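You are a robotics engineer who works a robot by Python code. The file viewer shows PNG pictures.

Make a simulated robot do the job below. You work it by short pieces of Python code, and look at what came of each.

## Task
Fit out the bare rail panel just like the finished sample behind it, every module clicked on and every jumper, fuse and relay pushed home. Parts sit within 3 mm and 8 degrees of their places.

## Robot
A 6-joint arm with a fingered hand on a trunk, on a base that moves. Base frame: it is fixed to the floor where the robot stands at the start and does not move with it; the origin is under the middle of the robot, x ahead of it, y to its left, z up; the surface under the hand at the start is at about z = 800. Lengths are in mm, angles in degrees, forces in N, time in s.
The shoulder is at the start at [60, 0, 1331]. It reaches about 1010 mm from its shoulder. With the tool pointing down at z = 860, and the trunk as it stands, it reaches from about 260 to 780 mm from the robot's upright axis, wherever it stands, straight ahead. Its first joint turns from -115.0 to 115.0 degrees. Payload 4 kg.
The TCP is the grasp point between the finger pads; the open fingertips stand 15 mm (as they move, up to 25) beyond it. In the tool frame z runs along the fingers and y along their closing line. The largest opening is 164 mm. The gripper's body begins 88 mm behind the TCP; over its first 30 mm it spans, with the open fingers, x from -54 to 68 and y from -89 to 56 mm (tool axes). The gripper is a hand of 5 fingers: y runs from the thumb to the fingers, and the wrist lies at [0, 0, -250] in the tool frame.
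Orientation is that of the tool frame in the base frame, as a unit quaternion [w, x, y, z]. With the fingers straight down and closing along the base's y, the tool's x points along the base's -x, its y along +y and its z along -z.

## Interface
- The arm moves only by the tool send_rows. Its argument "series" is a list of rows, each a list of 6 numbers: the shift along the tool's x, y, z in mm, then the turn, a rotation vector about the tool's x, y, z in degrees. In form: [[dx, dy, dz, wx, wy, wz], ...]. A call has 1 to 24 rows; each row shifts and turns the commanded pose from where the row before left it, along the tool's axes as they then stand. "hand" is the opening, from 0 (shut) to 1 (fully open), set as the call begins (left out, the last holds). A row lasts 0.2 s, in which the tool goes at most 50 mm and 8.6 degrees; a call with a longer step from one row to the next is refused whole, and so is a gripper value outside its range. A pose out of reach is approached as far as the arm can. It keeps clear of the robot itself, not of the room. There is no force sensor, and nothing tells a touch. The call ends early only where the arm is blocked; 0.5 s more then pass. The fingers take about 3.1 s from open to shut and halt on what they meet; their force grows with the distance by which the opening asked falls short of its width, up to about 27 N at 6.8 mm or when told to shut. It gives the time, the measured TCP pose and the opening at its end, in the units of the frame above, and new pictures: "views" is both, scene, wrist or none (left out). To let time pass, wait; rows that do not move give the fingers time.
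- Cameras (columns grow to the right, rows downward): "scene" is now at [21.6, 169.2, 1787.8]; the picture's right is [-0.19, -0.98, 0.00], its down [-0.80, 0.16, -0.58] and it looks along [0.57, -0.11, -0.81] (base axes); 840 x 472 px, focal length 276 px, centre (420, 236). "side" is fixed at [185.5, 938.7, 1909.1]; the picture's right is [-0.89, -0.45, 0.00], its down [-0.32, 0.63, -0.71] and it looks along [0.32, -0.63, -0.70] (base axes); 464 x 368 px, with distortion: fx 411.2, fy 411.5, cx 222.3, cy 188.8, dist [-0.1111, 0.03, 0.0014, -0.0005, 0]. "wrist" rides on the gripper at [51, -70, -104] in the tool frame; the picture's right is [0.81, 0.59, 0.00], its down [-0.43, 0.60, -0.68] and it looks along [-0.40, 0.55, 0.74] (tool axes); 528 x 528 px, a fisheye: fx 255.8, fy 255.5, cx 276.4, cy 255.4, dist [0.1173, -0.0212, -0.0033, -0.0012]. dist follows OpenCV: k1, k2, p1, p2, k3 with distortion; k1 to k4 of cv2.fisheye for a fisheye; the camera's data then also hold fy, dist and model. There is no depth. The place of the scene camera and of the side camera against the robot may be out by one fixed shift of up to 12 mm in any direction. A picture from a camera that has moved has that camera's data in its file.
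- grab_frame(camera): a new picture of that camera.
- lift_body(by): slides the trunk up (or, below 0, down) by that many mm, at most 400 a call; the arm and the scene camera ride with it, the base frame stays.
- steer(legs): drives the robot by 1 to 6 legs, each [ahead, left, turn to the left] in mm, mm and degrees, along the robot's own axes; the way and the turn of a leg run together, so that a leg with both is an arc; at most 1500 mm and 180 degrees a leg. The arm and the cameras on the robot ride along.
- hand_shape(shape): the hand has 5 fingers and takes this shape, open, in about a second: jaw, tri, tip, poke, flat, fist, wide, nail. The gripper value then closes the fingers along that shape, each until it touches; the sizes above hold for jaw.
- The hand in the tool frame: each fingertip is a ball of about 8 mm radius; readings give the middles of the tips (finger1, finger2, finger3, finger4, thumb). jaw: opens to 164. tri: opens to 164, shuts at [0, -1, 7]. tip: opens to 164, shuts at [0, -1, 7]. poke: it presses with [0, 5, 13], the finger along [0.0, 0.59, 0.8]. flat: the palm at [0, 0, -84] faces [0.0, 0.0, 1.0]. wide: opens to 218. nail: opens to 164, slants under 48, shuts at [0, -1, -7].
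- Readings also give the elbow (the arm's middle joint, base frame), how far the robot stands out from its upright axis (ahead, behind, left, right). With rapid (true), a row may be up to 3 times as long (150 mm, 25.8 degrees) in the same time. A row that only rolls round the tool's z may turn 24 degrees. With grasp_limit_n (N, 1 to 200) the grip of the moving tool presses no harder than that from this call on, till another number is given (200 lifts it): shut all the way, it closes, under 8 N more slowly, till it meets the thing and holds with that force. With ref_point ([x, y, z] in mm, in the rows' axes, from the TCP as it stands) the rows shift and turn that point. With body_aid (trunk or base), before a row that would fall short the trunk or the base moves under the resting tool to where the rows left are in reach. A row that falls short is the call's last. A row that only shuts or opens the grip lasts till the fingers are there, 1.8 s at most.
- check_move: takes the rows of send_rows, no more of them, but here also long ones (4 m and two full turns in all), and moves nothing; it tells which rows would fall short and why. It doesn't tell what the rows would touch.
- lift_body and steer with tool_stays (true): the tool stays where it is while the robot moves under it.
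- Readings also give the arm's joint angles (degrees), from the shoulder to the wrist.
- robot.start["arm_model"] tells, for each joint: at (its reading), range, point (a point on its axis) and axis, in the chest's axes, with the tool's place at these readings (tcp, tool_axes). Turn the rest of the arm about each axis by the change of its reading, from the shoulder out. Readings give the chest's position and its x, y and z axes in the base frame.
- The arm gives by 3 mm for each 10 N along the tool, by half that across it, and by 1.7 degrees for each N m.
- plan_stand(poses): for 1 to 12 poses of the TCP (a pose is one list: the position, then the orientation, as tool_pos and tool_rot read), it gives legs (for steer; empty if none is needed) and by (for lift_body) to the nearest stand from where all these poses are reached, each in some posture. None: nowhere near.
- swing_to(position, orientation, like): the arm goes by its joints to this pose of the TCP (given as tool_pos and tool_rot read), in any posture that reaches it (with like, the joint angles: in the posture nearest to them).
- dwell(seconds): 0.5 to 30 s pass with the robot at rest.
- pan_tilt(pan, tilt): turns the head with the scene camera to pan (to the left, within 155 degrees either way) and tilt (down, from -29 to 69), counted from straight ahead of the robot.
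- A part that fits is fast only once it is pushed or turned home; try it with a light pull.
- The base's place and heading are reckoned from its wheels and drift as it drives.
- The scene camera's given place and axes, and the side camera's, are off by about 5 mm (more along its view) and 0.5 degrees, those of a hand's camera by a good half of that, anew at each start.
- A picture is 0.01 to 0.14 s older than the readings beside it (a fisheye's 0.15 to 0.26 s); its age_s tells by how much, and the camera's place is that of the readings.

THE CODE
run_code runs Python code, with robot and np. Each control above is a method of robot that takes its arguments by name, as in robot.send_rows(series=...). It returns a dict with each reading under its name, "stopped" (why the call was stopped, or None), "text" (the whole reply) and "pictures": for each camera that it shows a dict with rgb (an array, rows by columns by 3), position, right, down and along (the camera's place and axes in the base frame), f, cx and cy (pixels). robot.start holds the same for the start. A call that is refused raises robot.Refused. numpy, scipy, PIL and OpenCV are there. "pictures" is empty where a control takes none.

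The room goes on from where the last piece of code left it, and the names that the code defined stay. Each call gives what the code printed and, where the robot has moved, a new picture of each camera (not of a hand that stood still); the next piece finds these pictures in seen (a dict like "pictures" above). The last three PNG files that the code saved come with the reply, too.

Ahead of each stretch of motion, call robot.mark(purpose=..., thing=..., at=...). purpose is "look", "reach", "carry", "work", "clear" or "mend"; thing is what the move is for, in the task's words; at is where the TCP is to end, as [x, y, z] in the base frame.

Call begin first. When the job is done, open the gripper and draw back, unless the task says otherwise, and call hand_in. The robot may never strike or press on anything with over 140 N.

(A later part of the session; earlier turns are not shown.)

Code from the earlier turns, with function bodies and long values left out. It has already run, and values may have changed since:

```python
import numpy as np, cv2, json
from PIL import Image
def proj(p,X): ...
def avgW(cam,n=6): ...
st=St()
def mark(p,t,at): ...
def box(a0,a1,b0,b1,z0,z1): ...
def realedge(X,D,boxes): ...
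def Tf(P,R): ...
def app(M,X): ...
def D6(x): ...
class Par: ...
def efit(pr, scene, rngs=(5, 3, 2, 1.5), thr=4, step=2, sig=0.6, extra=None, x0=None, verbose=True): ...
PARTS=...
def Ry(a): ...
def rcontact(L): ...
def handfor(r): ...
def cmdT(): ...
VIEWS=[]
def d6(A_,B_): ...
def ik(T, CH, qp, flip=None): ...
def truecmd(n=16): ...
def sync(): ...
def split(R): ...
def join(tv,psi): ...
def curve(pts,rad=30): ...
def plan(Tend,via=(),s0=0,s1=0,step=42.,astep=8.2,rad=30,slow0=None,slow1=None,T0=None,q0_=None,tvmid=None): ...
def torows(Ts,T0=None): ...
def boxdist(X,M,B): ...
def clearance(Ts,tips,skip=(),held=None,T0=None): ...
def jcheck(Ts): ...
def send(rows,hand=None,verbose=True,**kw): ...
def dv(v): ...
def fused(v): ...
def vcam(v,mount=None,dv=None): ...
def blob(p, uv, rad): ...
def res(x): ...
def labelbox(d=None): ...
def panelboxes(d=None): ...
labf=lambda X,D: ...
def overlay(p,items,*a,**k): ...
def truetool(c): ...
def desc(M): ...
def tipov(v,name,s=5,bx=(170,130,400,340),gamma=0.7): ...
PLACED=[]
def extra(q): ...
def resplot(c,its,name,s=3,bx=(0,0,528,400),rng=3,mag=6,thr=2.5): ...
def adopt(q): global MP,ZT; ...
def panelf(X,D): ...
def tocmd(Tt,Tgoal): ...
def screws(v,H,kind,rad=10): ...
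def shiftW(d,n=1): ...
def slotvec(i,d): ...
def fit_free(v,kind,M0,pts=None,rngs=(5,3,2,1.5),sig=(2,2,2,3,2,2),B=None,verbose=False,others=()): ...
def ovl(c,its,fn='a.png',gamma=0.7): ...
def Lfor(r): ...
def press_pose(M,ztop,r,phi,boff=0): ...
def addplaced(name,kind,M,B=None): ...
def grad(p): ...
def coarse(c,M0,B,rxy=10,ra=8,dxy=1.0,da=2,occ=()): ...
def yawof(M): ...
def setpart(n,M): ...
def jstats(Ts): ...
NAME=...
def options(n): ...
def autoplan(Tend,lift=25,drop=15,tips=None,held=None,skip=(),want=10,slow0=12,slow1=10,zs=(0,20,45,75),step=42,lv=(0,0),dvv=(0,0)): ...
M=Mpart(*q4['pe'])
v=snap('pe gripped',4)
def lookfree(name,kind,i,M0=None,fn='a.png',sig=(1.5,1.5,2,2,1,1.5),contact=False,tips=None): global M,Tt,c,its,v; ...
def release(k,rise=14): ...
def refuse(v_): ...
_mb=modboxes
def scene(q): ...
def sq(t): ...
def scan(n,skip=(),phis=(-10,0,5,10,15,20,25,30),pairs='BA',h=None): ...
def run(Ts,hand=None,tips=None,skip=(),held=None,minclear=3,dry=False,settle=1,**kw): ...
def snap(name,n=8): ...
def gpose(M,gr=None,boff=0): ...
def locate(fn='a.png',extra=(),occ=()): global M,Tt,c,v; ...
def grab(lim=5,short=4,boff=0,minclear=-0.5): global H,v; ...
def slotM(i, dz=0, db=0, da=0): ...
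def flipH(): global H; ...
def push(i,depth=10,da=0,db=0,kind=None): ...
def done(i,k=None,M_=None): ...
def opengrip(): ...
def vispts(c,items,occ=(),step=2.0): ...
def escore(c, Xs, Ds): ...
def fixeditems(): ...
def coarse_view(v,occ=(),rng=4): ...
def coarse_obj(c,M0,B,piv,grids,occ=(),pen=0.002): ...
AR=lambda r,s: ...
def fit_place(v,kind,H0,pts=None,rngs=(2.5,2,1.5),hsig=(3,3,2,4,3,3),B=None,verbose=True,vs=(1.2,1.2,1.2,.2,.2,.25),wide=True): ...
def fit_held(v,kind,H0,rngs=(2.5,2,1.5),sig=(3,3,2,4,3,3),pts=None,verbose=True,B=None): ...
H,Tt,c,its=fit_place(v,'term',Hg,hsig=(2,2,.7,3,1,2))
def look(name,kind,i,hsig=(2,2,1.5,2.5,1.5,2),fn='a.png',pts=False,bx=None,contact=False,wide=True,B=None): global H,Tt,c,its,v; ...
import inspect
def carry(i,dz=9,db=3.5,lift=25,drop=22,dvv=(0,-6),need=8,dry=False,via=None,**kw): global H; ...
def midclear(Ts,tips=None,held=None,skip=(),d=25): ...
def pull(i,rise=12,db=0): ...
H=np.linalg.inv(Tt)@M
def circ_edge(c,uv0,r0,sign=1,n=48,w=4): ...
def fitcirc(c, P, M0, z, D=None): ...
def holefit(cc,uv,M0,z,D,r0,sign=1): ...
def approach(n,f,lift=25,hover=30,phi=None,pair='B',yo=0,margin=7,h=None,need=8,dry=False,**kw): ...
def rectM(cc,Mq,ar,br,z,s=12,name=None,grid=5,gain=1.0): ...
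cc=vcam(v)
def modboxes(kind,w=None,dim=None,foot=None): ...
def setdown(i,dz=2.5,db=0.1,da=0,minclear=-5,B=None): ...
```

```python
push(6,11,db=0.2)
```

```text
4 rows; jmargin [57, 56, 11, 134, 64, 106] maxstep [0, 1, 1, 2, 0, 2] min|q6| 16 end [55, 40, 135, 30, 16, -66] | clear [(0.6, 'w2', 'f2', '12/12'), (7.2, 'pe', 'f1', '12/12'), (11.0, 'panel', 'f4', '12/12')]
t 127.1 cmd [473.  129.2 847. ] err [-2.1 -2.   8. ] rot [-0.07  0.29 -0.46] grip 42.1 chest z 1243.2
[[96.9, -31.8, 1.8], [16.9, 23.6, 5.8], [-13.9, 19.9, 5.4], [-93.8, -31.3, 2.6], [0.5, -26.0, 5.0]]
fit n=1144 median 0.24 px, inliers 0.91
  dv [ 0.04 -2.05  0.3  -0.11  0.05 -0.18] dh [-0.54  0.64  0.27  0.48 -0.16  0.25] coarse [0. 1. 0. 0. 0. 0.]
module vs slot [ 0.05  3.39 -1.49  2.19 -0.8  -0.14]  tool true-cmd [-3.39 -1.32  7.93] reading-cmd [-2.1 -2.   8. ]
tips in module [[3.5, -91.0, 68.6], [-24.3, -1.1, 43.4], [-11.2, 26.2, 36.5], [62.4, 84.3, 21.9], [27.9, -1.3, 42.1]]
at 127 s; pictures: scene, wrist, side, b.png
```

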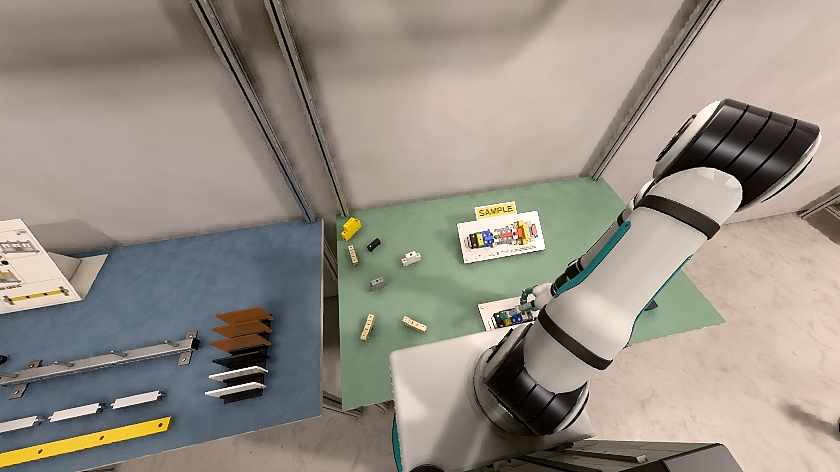

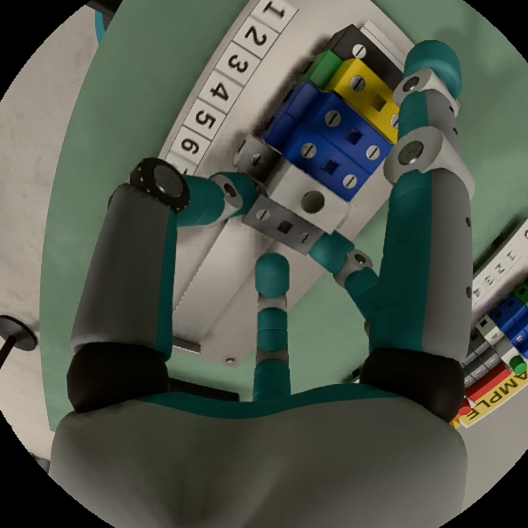

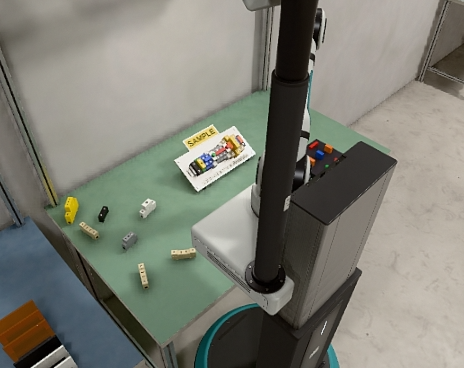

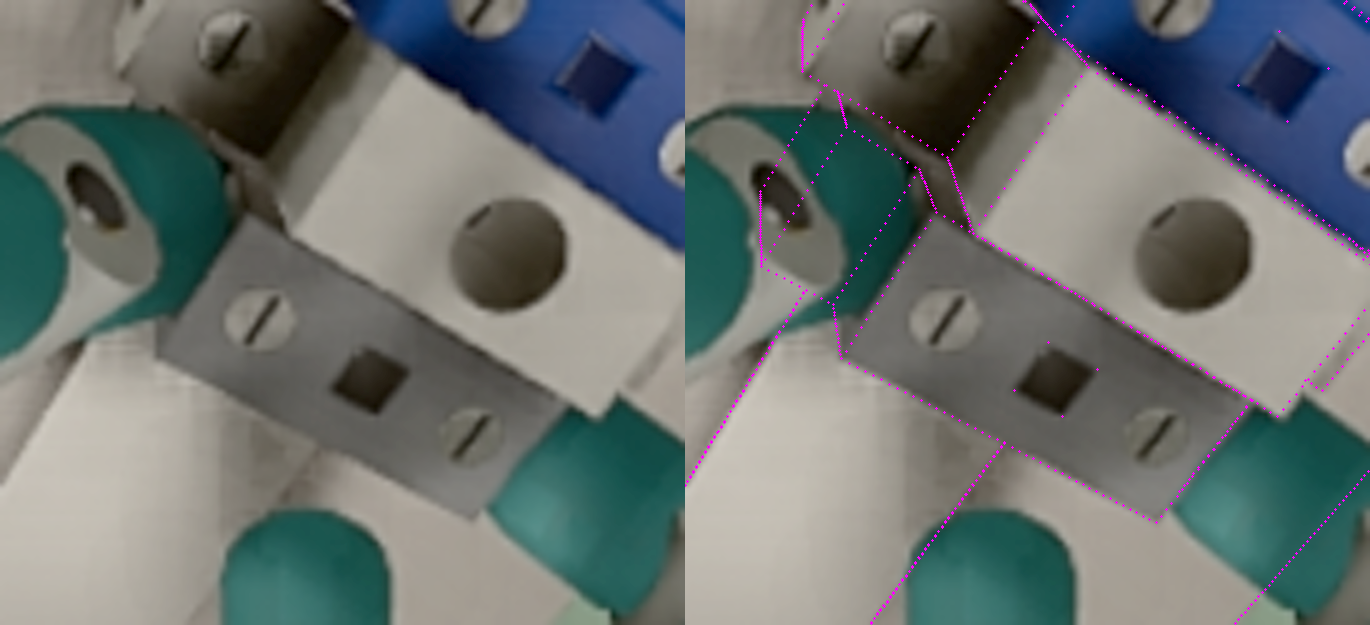

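```python
_realedge=realedge if '_realedge' not in globals() else _realedge
def realedge(X,D,B):
    ok=_realedge(X,D,B)
    for bx in B:
        if bx[1,2]-bx[0,2]<0.05:
            inb=((X>=bx[0]-1e-6)&(X<=bx[1]+1e-6)).all(1); ok=np.where(inb,(np.abs(X[:,2]-bx[1,2])<1e-6)&(np.abs(D[:,2])<0.1),ok)
    return ok
def topb(i,Mq,z): return app(np.linalg.inv(slotM(i))@Mq,[0,0,z])
def pull(i,rise=12,db=0):
    k=PARTS[st.obj][0]; zt=modboxes(k)[-1][1,2]; tb=topb(i,Tt@H,zt); T0=cmdT(); e=slotvec(i,[0,db,0])
    r=run([Tf(T0[:3,3]+[0,0,rise*f]+e*g,T0[:3,:3]) for f,g in((.4,.7),(.72,1),(1,1))],minclear=-12)
    lookfree(st.obj+' pulled',k,i,slotM(i,db=tb[1]+db*0.8),contact=True,sig=(.7,1.5,2.5,.8,.8,.8)); print('top',np.round(topb(i,M,zt)-[0,0,zt],2))
pull(6,13,db=-0.8)
```

```text
3 rows; jmargin [57, 55, 11, 135, 63, 107] maxstep [0, 1, 0, 2, 0, 2] min|q6| 17 end [55, 37, 136, 28, 18, -64] | clear [(1.5, 'w2', 'f2', '1/9'), (8.5, 'pe', 'f1', '1/9'), (12.7, 'panel', 'f4', '1/9')]
t 128.0 cmd [473. 130. 860.] err [-1.5 -0.5 -0.9] rot [-0.32  0.2  -0.37] grip 39.3 chest z 1242.0
module vs slot [ 0.92  0.8  -1.25  0.21  0.41  0.01] true-cmd [-1.92 -0.35 -1.19] dv [-0.82 -0.78  0.5   0.4  -0.54  0.41]
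tips in slot [[-0.0, -92.1, 66.5], [-26.3, 0.7, 44.0], [-12.8, 26.6, 39.7], [61.6, 84.6, 29.9], [25.3, -1.0, 43.4]]
top [ 1.25  0.64 -1.25]
at 128 s; pictures: scene, wrist, side, a.png
```

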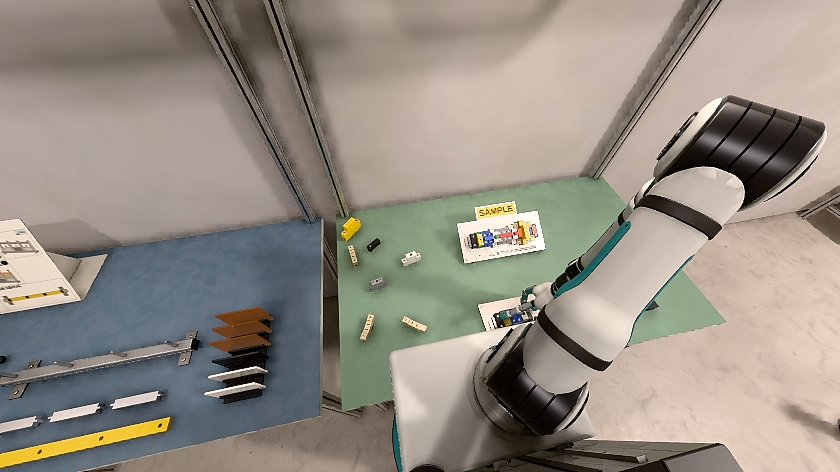

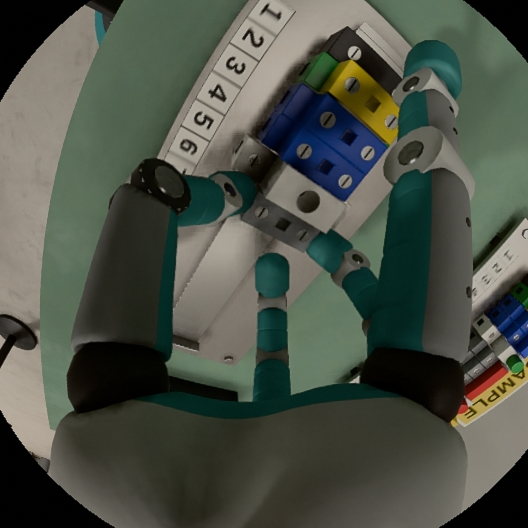

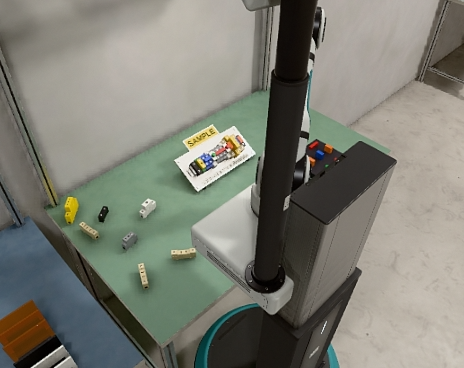

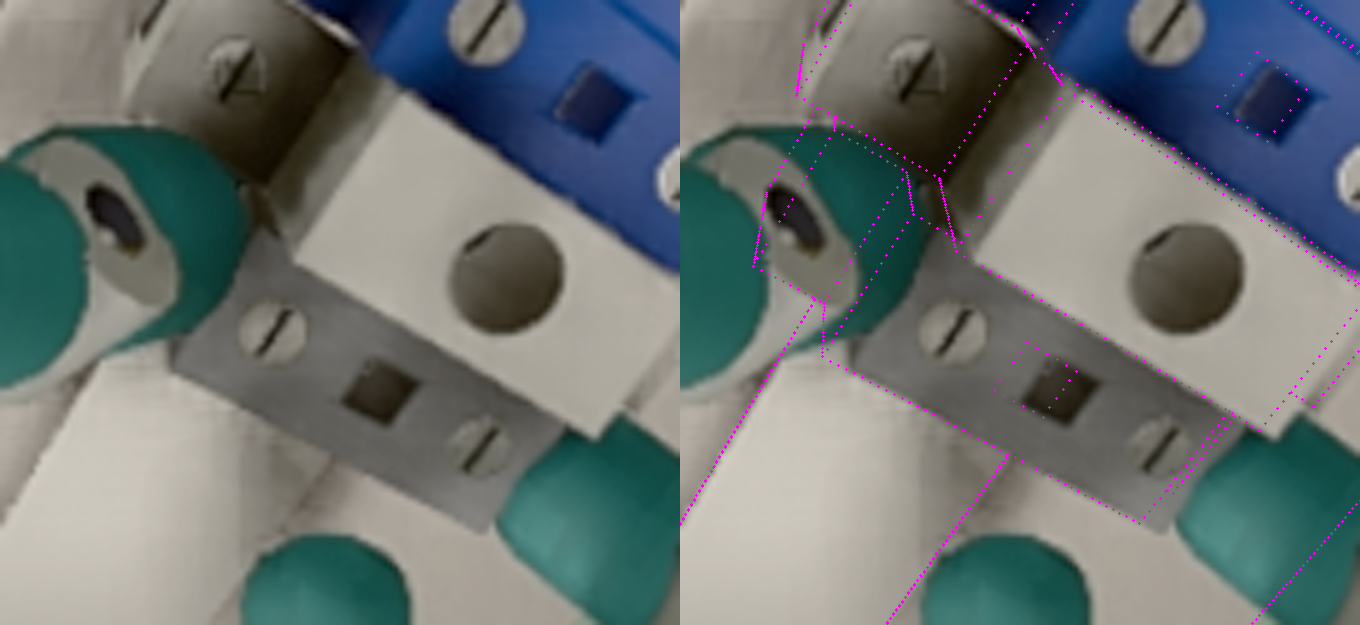

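```python
def fit_free(v,kind,M0,pts=None,sig=(1.5,1.5,2,2,1,1.5),rngs=(2.5,2,1.5),verbose=False,others=(),B=None,vs=(1.5,1.5,1.5,.15,.15,.2),grids=None,fixed=None):
    B=modboxes(kind) if B is None else B; c=vcam(v); dv0=coarse_view(v,[(M0,B)]); c=vcam(v,dv=dv0); fixed=(fixeditems()+list(others)) if fixed is None else fixed
    _,g=coarse_obj(c,M0,B,np.zeros(3),[AR(1,1),AR(3,.5),AR(4,1),[0],[0],[0]] if grids is None else grids,occ=fixed[2:])
    pr=Par(); pr.add('v',np.zeros(6),vs); pr.add('m',np.zeros(6),sig)
    scene=lambda q:[(vcam(v,dv=q['v']),[(M0@D6(q['m']),B)]+fixed,[])]
    q=efit(pr,scene,rngs,thr=2.5,step=2.5,x0=np.r_[dv0,g])
    c,its,_=scene(q)[0]; v['dv']=q['v']; return its[0][0],truetool(c),c,its
def lookfree(name,kind,i,M0=None,fn='a.png',sig=(1.5,1.5,2,2,1,1.5),contact=False,tips=None,B=None,old=False,**kw):
    global M,Tt,c,its,v
    if not old: v=snap(name); v['contact']=contact
    M,Tt,c,its=fit_free(v,kind,slotM(i) if M0 is None else M0,sig=sig,B=B,**kw)
    print('module vs slot',np.round(d6(slotM(i),M),2),'true-cmd',np.round(Tt[:3,3]-st.P,2),'dv',np.round(v['dv'],2)); print('tips in slot',np.round(app(np.linalg.inv(slotM(i))@Tt,v['tips']),1).tolist()); ovl(c,its,fn)
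lookfree('', 'term',6,slotM(6,db=0.6),sig=(.7,1.5,2.5,.8,.8,.8),old=True); print('top',np.round(topb(6,M,45.5)-[0,0,45.5],2))
```

```text
fit n=1151 median 0.25 px, inliers 0.90
module vs slot [ 0.12  0.06  0.11  0.3  -0.06  0.14] true-cmd [-2.63 -0.6  -2.48] dv [-1.53 -1.32  1.69 -0.08  0.13 -0.2 ]
tips in slot [[1.8, -91.7, 66.0], [-25.6, 0.7, 43.2], [-12.4, 26.6, 38.5], [61.4, 85.2, 27.2], [26.0, -0.6, 41.8]]
top [ 0.08 -0.18  0.11]
at 128 s; pictures: a.png
```

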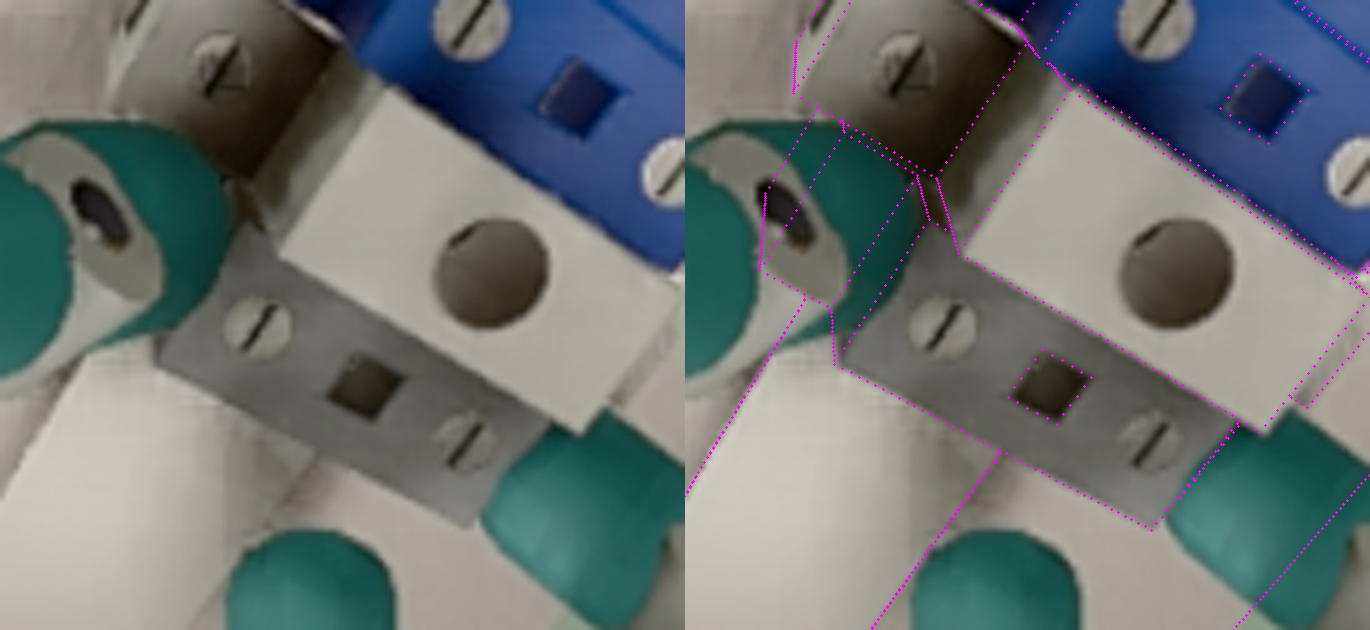

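```python
addplaced('g2','term',slotM(6,db=-0.1))
r=opengrip()
approach('g1',180,lift=24,hover=32,phi=14,pair='A',margin=6,lv=(6,0),want=16,zs=(0,20,35,50))
locate()
```

```text
plan (50, 45, 6, 1) mid clearance 17.2
mid [(17.2, 'platform', 'cam', '1/100'), (37.1, 'w2', 'th', '1/100')]
16 rows; jmargin [57, 42, 7, 140, 33, 112] maxstep [9, 6, 6, 8, 4, 6] min|q6| 18 end [-28, 50, 98, 6, 46, -60] | clear [(6.1, 'g2', 'th', '1/48'), (7.7, 'w2', 'th', '2/48'), (7.8, 'platform', 'cam', '4/48')]
t 133.7 cmd [696.7 591.1 876.8] err [ 0.  -0.1 -1.1] rot [-0.05  0.18 -0.63] grip 57.5 chest z 1241.2
vs cmd: reading [-0.32 -0.02  1.08 -0.08  0.22  0.62] cam [ 0.38 -0.88  0.52 -0.04  0.21  0.47]
fit n=167 median 0.28 px, inliers 0.89
vs expected [ 0.79  1.42 -1.53  0.    0.    0.48] z -1.53
at 134 s; pictures: scene, wrist, side, a.png
```

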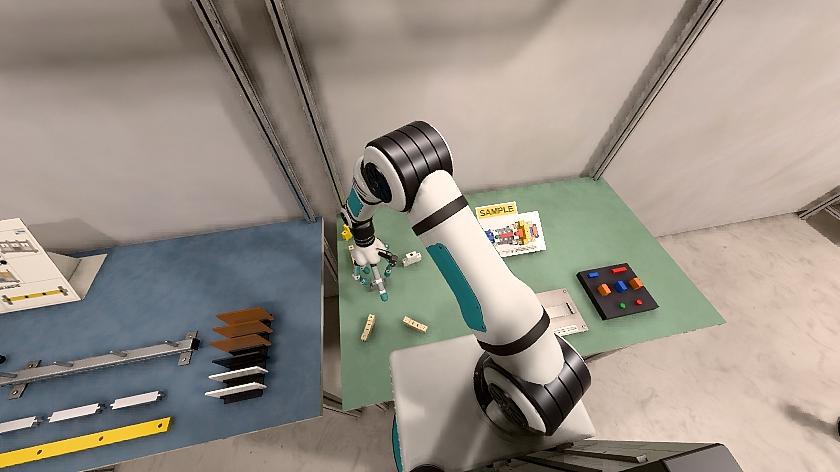

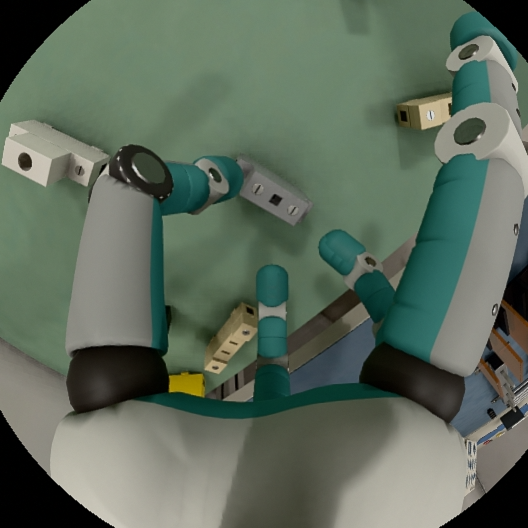

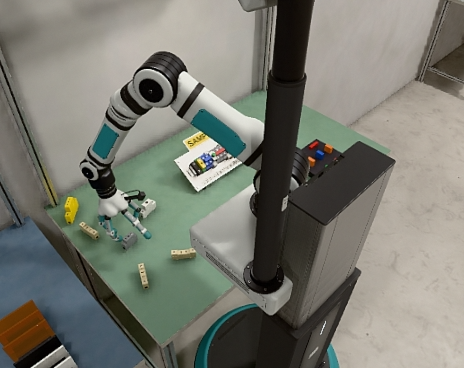

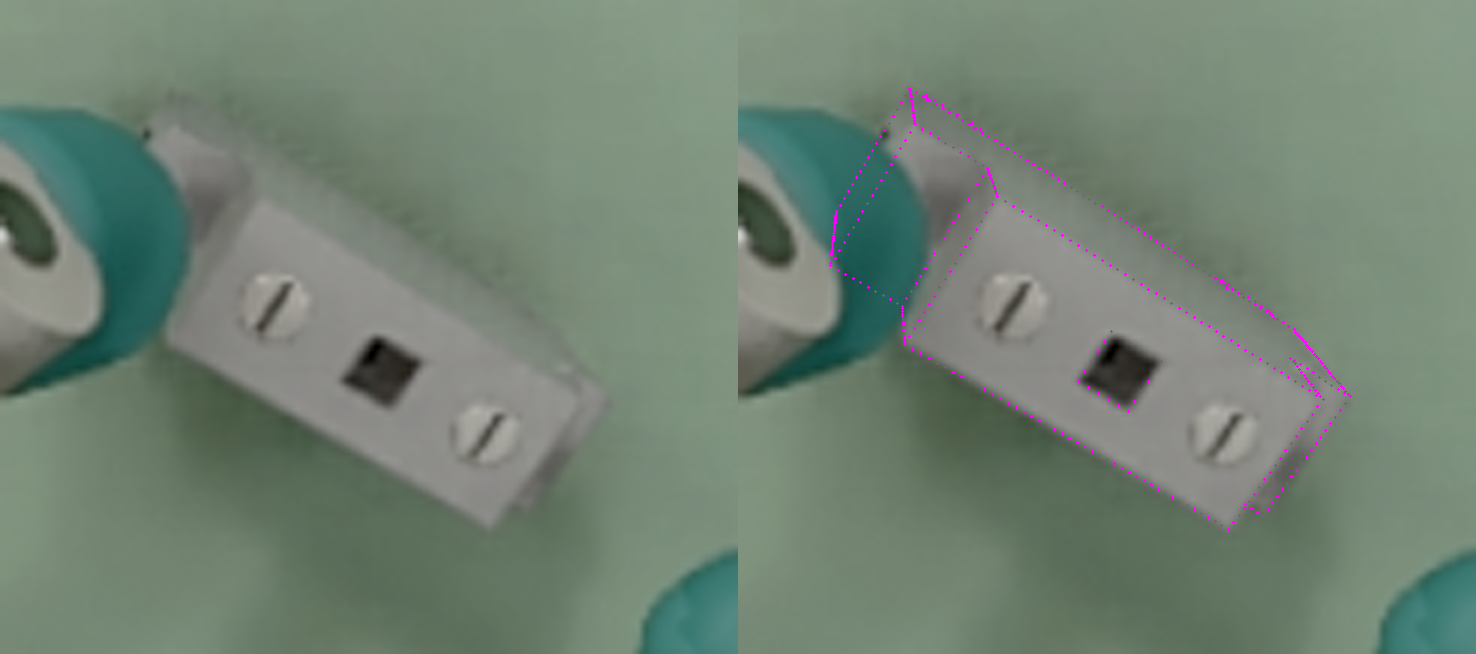

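```python
src=inspect.getsource(autoplan).replace("cl=clearance(far,tips,skip,held)[0][0]","cl=min(x[0]+(9 if x[1]=='platform' else 0) for x in clearance(far,tips,skip,held))")
exec(src)
grab(lim=5,boff=0); flipH(); print('tips in module',np.round(app(np.linalg.inv(H),np.array(st.r['fingertips'])),1).tolist())
carry(7,want=14,zs=(20,45,75),dz=9,db=3.0,lift=30,drop=18,dvv=(6,-6),dry=True)
```

```text
to grasp [-6.1  3.2 32.   0.2 -0.2 -0.9]
3 rows; jmargin [84, 69, 49, 158, 37, 111] maxstep [0, 2, 1, 0, 1, 1] min|q6| 43 end [-28, 54, 97, 6, 43, -61] | clear [(4.1, 'g1', 'f2', '9/9'), (22.8, 'table', 'f4', '9/9'), (36.9, 's3', 'f3', '9/9')]
t 134.7 cmd [695.4 592.  844.1] err [ 0.5 -0.5  0.7] rot [-0.26 -0.15 -0.59] grip 57.5 chest z 1241.2
grip 44.4 [[97.6, -32.0, -0.2], [17.4, 25.3, 6.4], [-15.5, 20.7, 5.9], [-97.1, -31.7, 0.8], [-0.4, -28.7, 5.9]]
fit n=145 median 0.21 px, inliers 0.96
  dh [ 0.26 -1.23 -0.42  0.07  0.06  0.62]
in hand vs plan [ 0.2 -1.2 -0.4  0.1  0.1  0.6]
tips in module [[-0.4, -90.4, 70.1], [-29.2, -0.5, 41.1], [-14.3, 28.5, 34.4], [61.4, 88.5, 24.5], [27.7, -0.7, 41.5]]
plan (75, 0, 0, 1) mid clearance 19.1
mid [(13.1, 'platform', 'cam', '127/127'), (22.1, 'w2', 'held', '127/127')]
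21 rows; jmargin [55, 37, 5, 144, 36, 111] maxstep [7, 6, 6, 3, 3, 4] min|q6| 23 end [57, 38, 132, 20, 23, -57] | clear [(3.2, 'table', 'held', '1/63'), (3.7, 'g2', 'held', '63/63'), (4.2, 'panel', 'held', '63/63')]
at 136 s; pictures: scene, wrist, side, b.png
```

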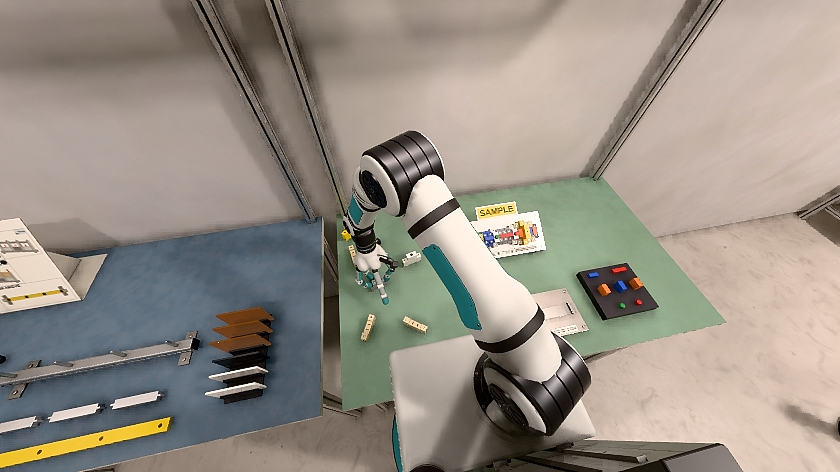

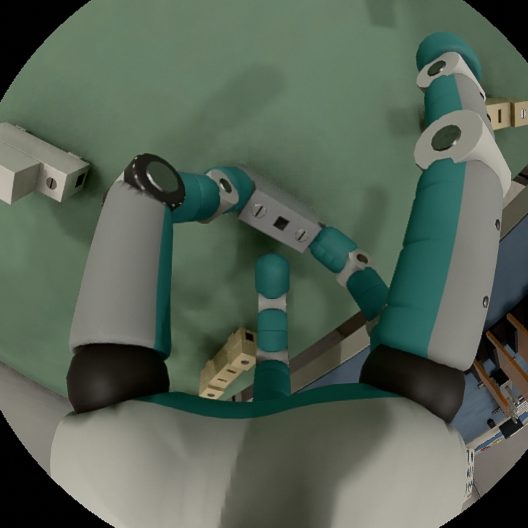

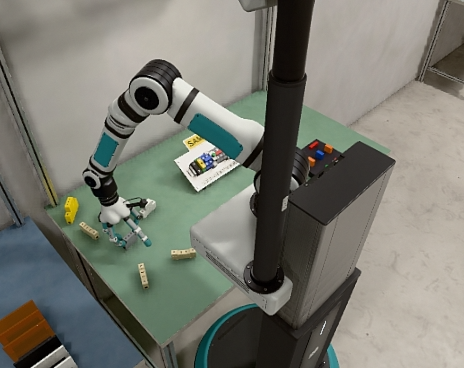

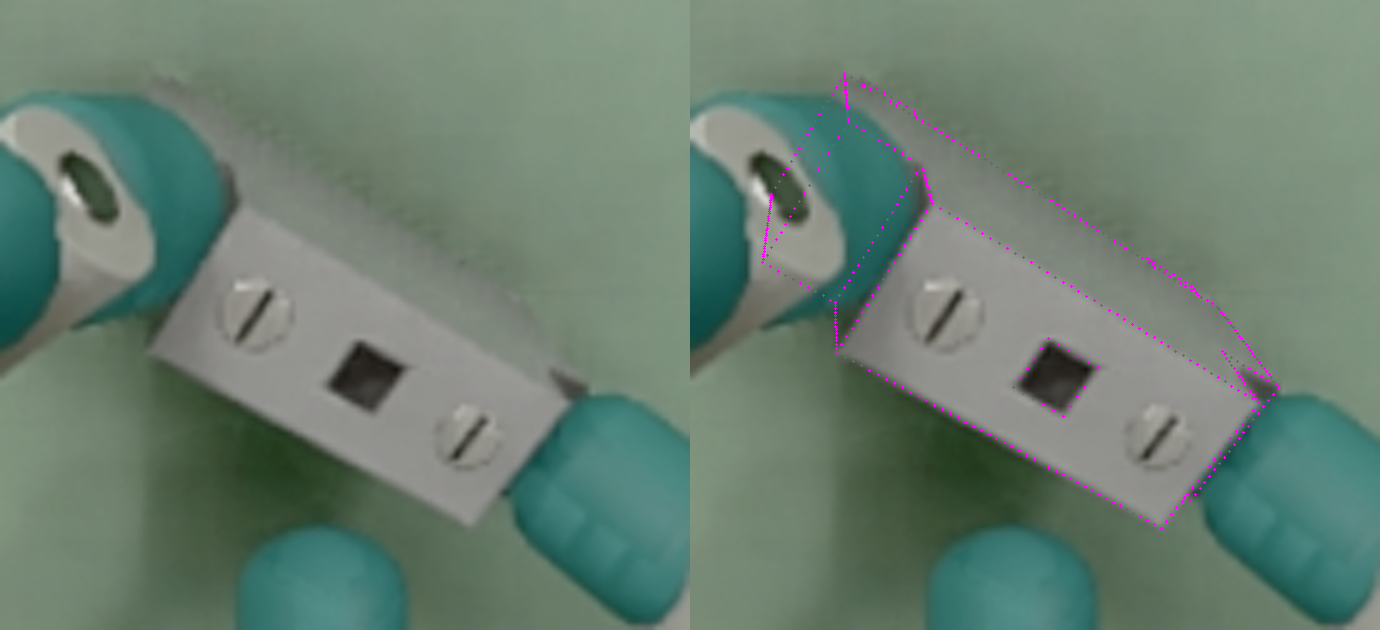

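```python
g=robot.grab_frame(camera='wrist'); print({k:g[k] for k in g if k not in('pictures',)})
print(handfor(rcontact(40.3)-4)*164)
```

```text
{'stopped': None, 'text': 'taken', 'taken': ''}
36.00084121976866
at 136 s; pictures: none, as the robot has not moved
```

```python
p=avgW('wrist',4); o=[x for x in VIEWS if x['name']=='g2 over'][0]
im=np.hstack([p['rgb'][150:300,130:400],o['rgb'][150:300,130:400]]); Image.fromarray(cv2.resize(im,None,fx=2.6,fy=2.6,interpolation=cv2.INTER_CUBIC)).save('a.png')
```

```text
at 136 s; pictures: a.png
```

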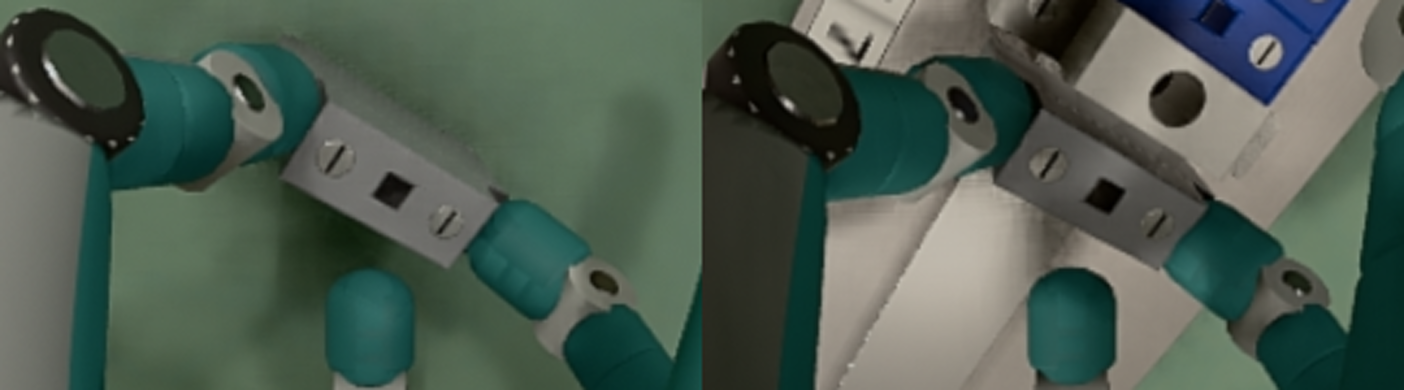

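```python
r=send([[0]*6]); print(r['fingertips'])
```

```text
t 136.7 cmd [695.4 592.  844.1] err [ 0.8 -1.3  0.8] rot [-0.27  0.08 -0.48] grip 44.4 chest z 1241.2
[[92.9, -29.9, 2.8], [17.9, 23.7, 5.9], [-15.5, 20.7, 5.9], [-94.3, -30.9, 2.4], [-0.4, -28.7, 5.9]]
at 137 s; pictures: scene, wrist, side
```

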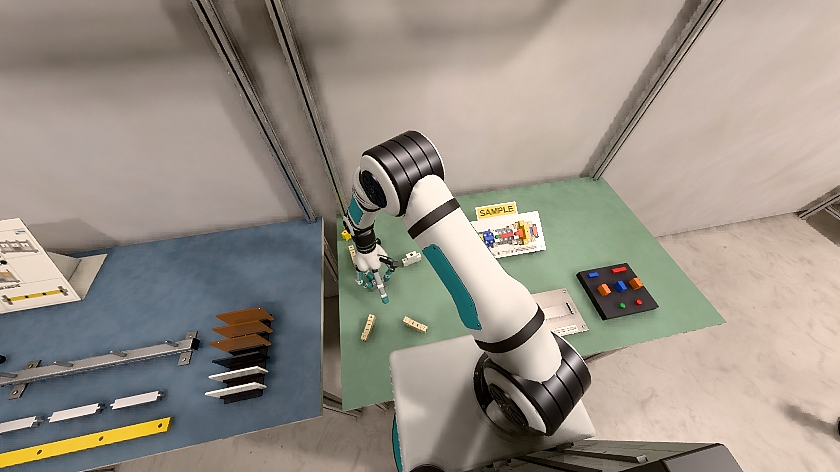

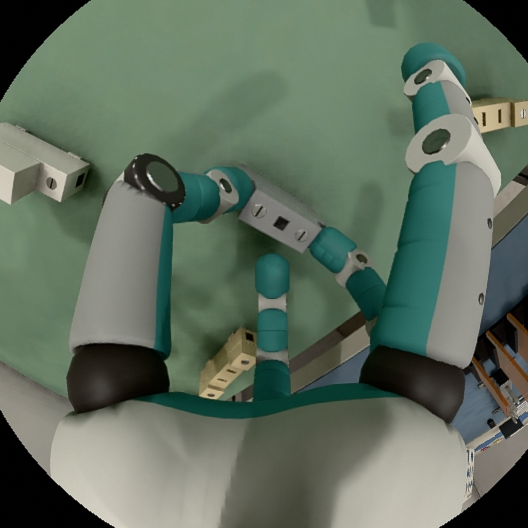

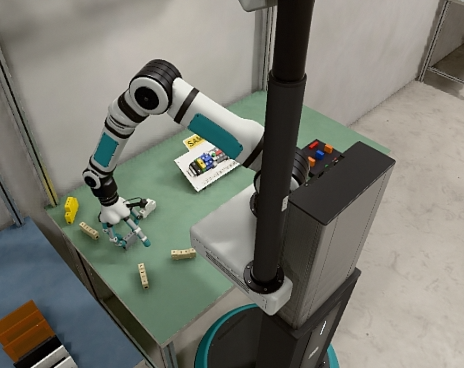

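```python
carry(7,want=14,zs=(75,),dz=9,db=3.0,lift=30,drop=18,dvv=(6,-6))
look('g1 over','term',7,hsig=(2,2,1,3,1,2))
```

```text
plan (75, 0, 0, 1) mid clearance 19.1
mid [(13.1, 'platform', 'cam', '127/127'), (22.1, 'w2', 'held', '127/127')]
21 rows; jmargin [55, 37, 5, 144, 36, 111] maxstep [7, 6, 6, 3, 3, 4] min|q6| 23 end [57, 38, 132, 20, 23, -57] | clear [(3.2, 'table', 'held', '1/63'), (3.7, 'g2', 'held', '63/63'), (4.2, 'panel', 'held', '63/63')]
t 141.9 cmd [472.2 107.7 864.5] err [-1.2 -0.1  0.9] rot [ 0.06  0.06 -0.23] grip 40.7 chest z 1242.2
[[92.9, -29.9, 2.8], [16.4, 23.6, 5.7], [-13.6, 18.5, 3.4], [-92.7, -30.1, 3.3], [-0.1, -26.8, 6.0]]
fit n=1204 median 0.26 px, inliers 0.92
  dv [-1.82 -2.64  0.01 -0.04  0.06 -0.14] dh [-1.99  1.38 -1.7  -2.32 -0.31 -0.1 ] coarse [-1.  1.  0. -2.  0.  0.]
module vs slot [ 2.41  3.54  7.65 -2.37 -0.25 -0.13]  tool true-cmd [-4.24 -0.81  0.3 ] reading-cmd [-1.2 -0.1  0.9]
tips in module [[1.4, -88.6, 64.1], [-25.2, -1.5, 43.5], [-10.9, 25.3, 40.2], [60.2, 83.6, 27.7], [27.8, -1.9, 42.8]]
at 142 s; pictures: scene, wrist, side, a.png
```

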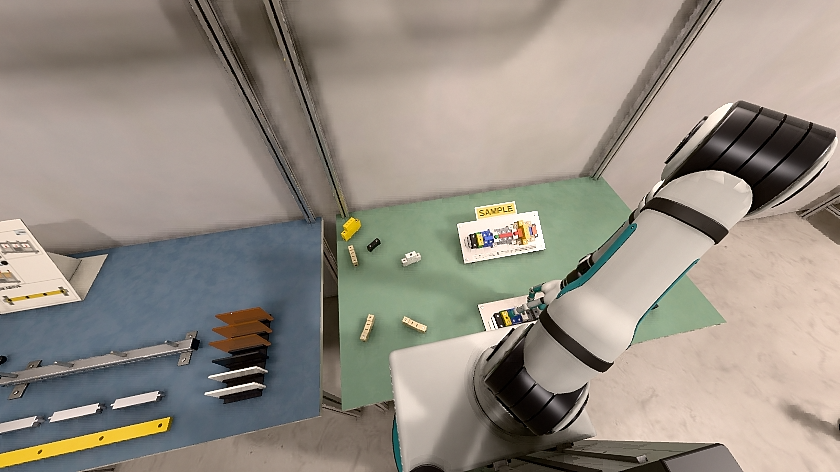

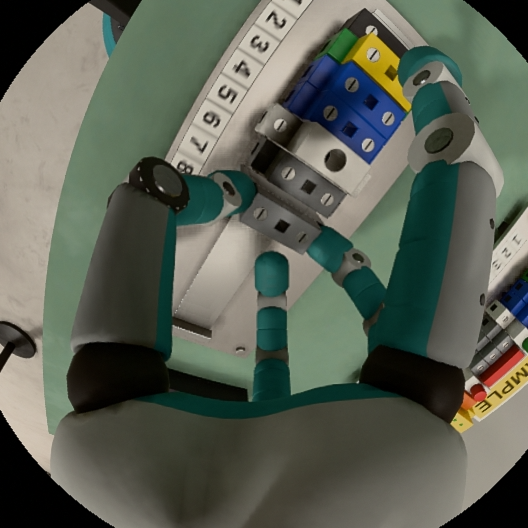

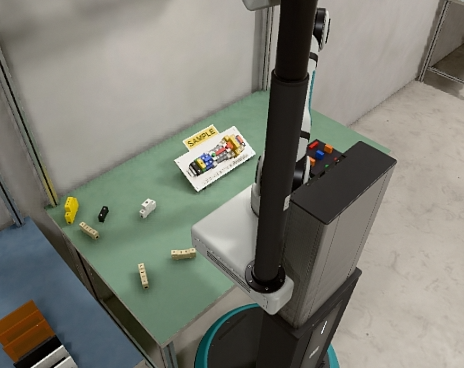

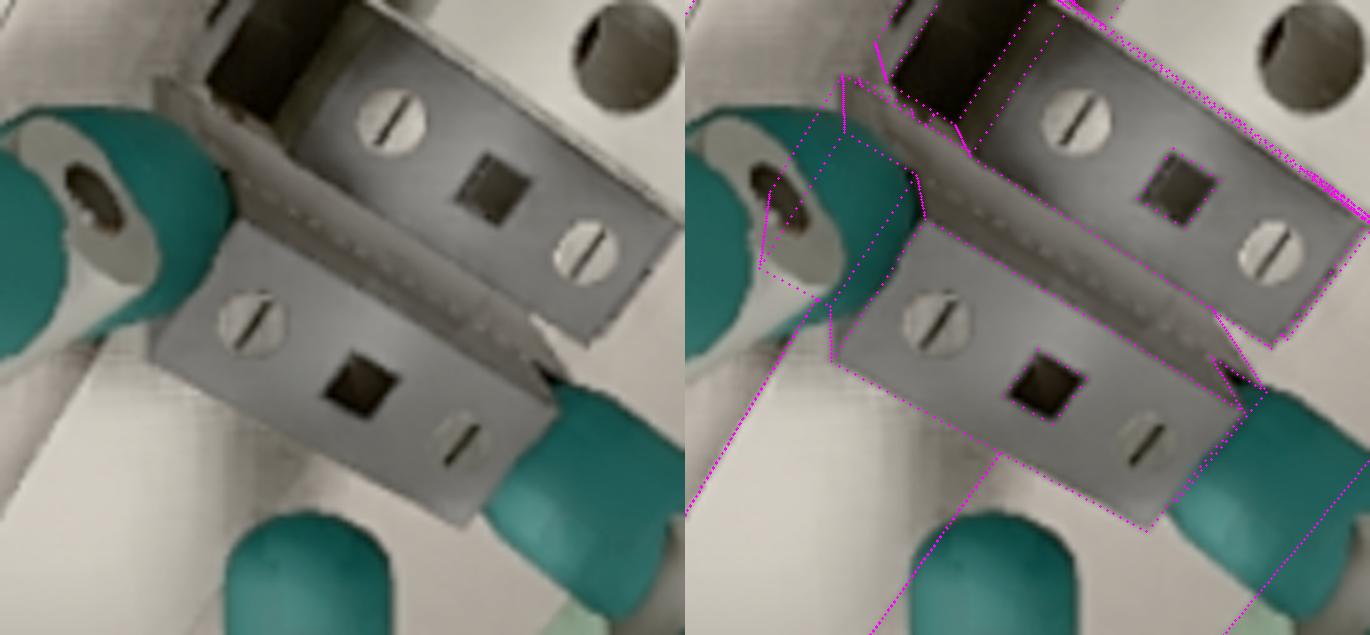

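```python
setdown(7,db=0.0)
look('g1 set','term',7,hsig=(1,1,1,2,1,1.5)); print('top',np.round(topb(7,Tt@H,45.5)-[0,0,45.5],2))
```

```text
5 rows; jmargin [56, 55, 13, 143, 60, 114] maxstep [1, 0, 1, 1, 2, 0] min|q6| 19 end [56, 38, 133, 21, 19, -58] | clear [(-0.6, 'g2', 'th', '14/15'), (0.0, 'panel', 'held', '10/15'), (12.0, 'table', 'held', '15/15')]
t 143.2 cmd [474.4 113.2 859.7] err [-1.6  0.6  1.7] rot [ 0.22  0.02 -0.19] grip 40.7 chest z 1242.2
fit n=1225 median 0.25 px, inliers 0.90
  dv [-0.84 -2.41 -1.6  -0.15  0.06 -0.08] dh [ 0.17  0.25  0.3   2.33 -0.93 -0.  ] coarse [1.  0.  1.5 0.  0.  0. ]
module vs slot [ 0.12  1.13  5.1   2.19 -0.78 -0.08]  tool true-cmd [-3.65 -0.17  2.56] reading-cmd [-1.6  0.6  1.7]
tips in module [[1.6, -87.8, 67.4], [-25.4, -1.6, 43.7], [-11.1, 25.0, 39.1], [59.8, 82.8, 23.1], [27.6, -2.1, 42.2]]
top [-0.51 -0.6   5.06]
at 143 s; pictures: scene, wrist, side, a.png
```

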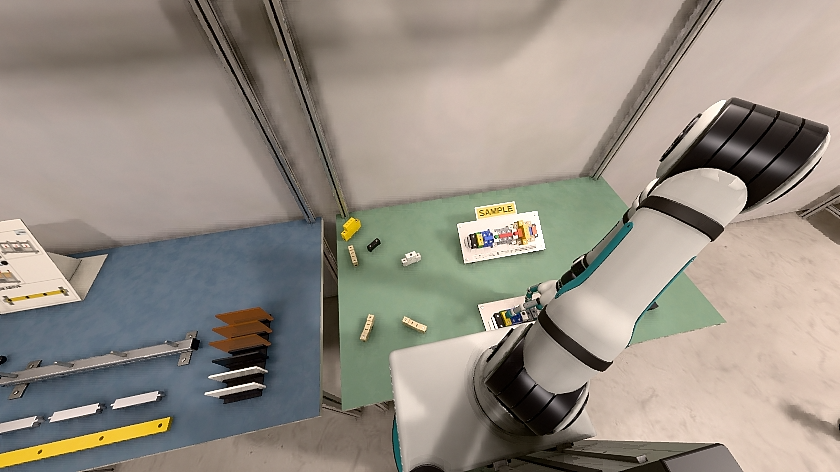

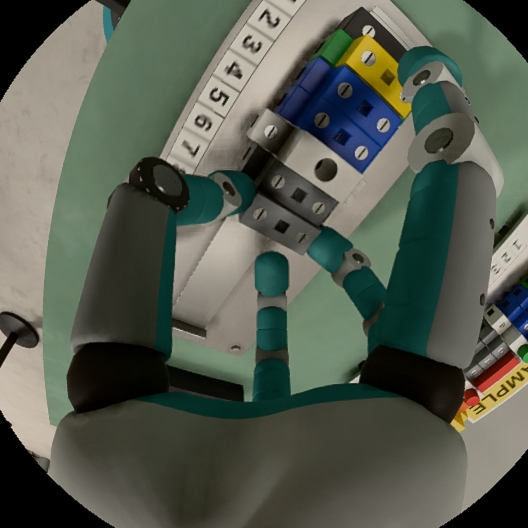

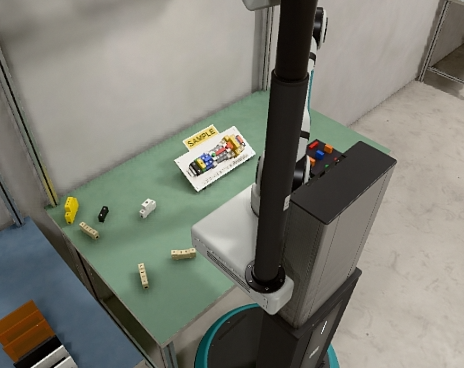

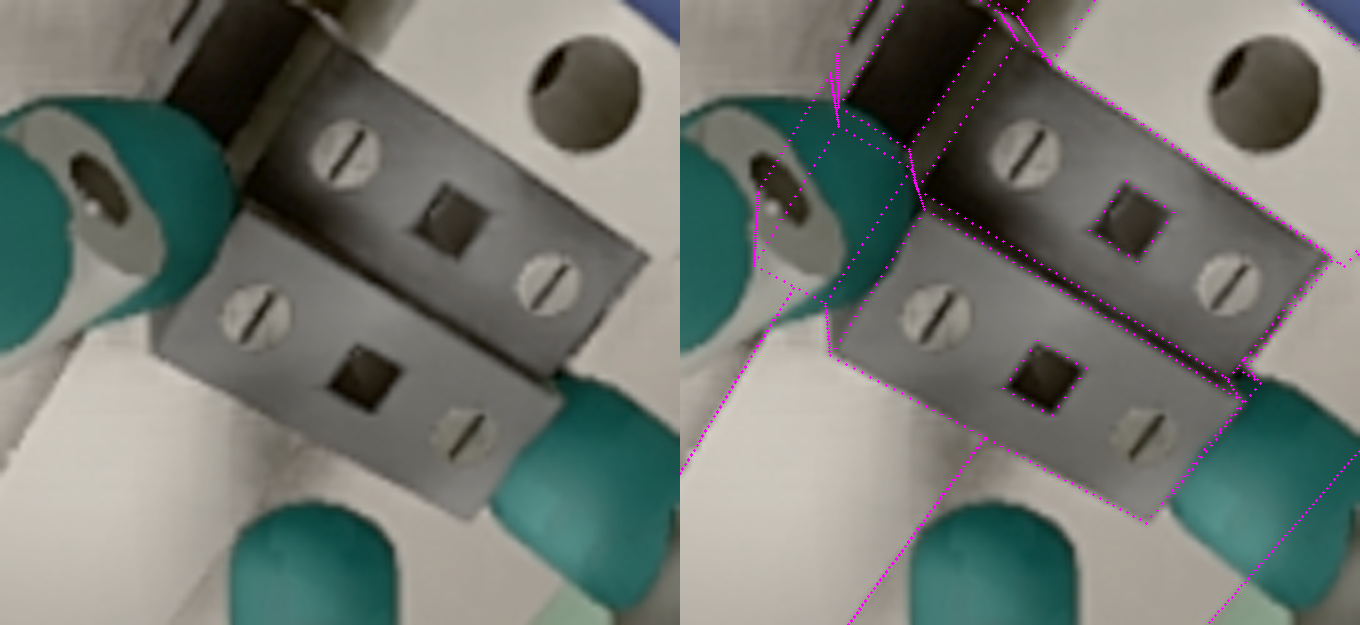

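```python
def push(i,depth=10,da=0,db=0,B=None):
    global H
    k=PARTS[st.obj][0]; zt=modboxes(k)[-1][1,2]; tb=topb(i,Tt@H,zt)
    mark('work',NAME[st.obj[0]],st.P+[0,0,-depth]); n=max(2,int(np.ceil(depth/2.8)))
    r=run(shiftW(slotvec(i,[da,db,-depth]),n),minclear=-12); print(r['fingertips'])
    lookfree(st.obj+' press',k,i,slotM(i,db=tb[1]+db+1),contact=True,sig=(.7,1.5,2.5,1,.8,.8),fn='b.png',B=B); H=np.linalg.inv(Tt)@M; print('top',np.round(topb(i,M,zt)-[0,0,zt],2))
push(7,12,db=0.2)
```

```text
5 rows; jmargin [56, 56, 14, 141, 62, 113] maxstep [0, 1, 0, 0, 1, 0] min|q6| 18 end [56, 40, 133, 23, 18, -59] | clear [(-1.0, 'g2', 'th', '15/15'), (0.5, 'pe', 'f1', '15/15'), (4.7, 'b1', 'f1', '15/15')]
t 144.5 cmd [474.4 113.  847.7] err [-0.6  0.1  7.7] rot [-0.02 -0.08 -0.05] grip 41.9 chest z 1242.9
[[92.9, -29.9, 2.8], [16.4, 23.6, 5.7], [-13.6, 18.5, 3.4], [-92.7, -30.1, 3.3], [0.3, -25.8, 5.7]]
fit n=1168 median 0.24 px, inliers 0.91
module vs slot [0.41 0.65 1.34 1.95 0.31 0.16] true-cmd [-3.85 -0.29  7.79] dv [-0.47 -1.98  0.16 -0.12 -0.07 -0.2 ]
tips in slot [[1.2, -89.0, 61.8], [-25.6, -1.8, 41.5], [-11.3, 25.0, 38.3], [59.7, 83.5, 25.8], [26.3, -2.2, 41.0]]
top [ 0.66 -0.9   1.31]
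at 145 s; pictures: scene, wrist, side, b.png
```

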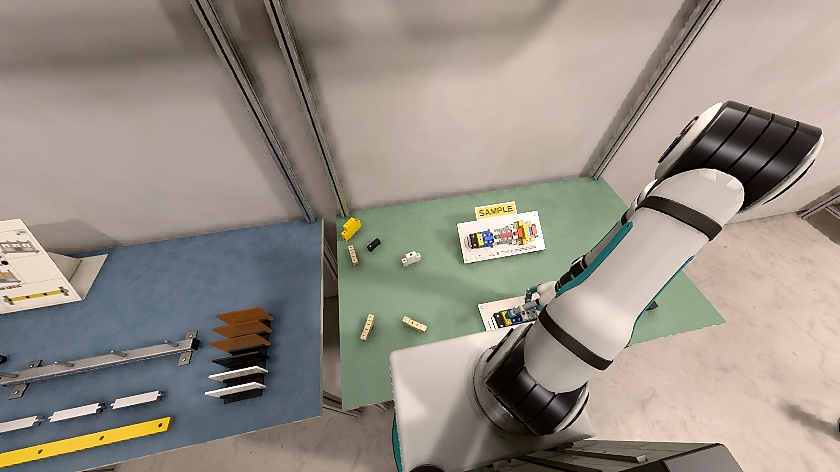

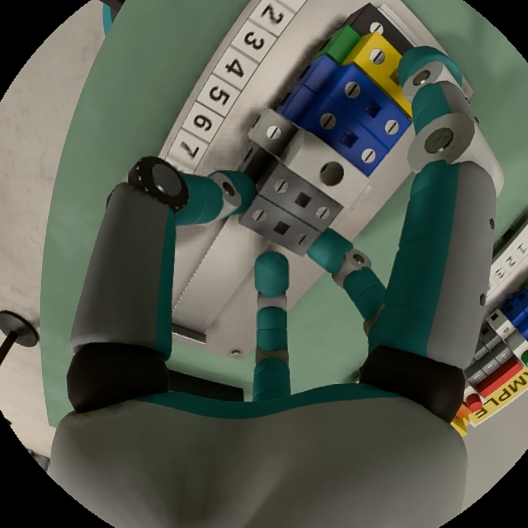

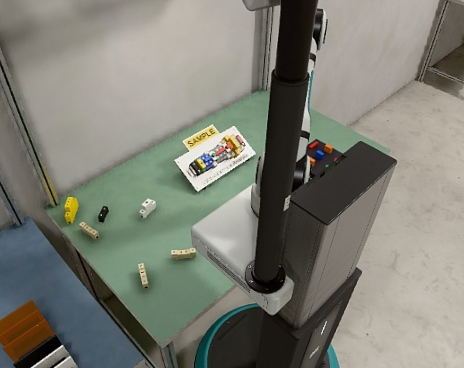

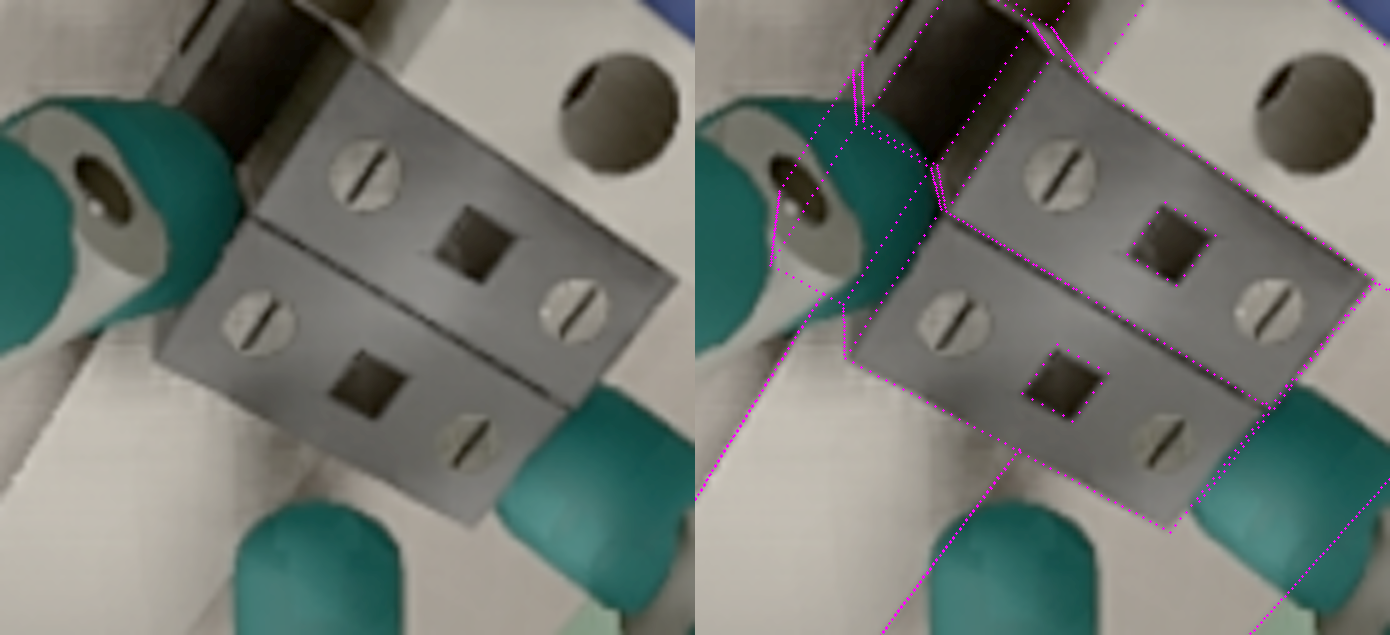

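```python
pull(7,13,db=0.3)
```

```text
3 rows; jmargin [56, 56, 14, 142, 61, 113] maxstep [0, 1, 0, 1, 0, 1] min|q6| 19 end [56, 38, 133, 21, 20, -58] | clear [(-0.3, 'g2', 'th', '1/9'), (2.3, 'pe', 'f1', '1/9'), (5.9, 'b1', 'f1', '1/9')]
t 145.7 cmd [474.4 112.7 860.7] err [-2.3  1.1  0.9] rot [-0.18 -0.06 -0.3 ] grip 39.4 chest z 1242.5
fit n=1159 median 0.26 px, inliers 0.90
module vs slot [-0.08  0.27 -0.81 -0.61 -0.21 -0.15] true-cmd [-3.54  0.57 -0.19] dv [-0.75 -0.89  1.32 -0.05 -0.   -0.19]
tips in slot [[0.6, -89.6, 66.6], [-26.0, -1.1, 45.2], [-11.6, 24.4, 43.4], [59.5, 82.8, 31.1], [26.0, -2.8, 46.1]]
top [-0.24  0.76 -0.81]
at 146 s; pictures: scene, wrist, side, a.png
```

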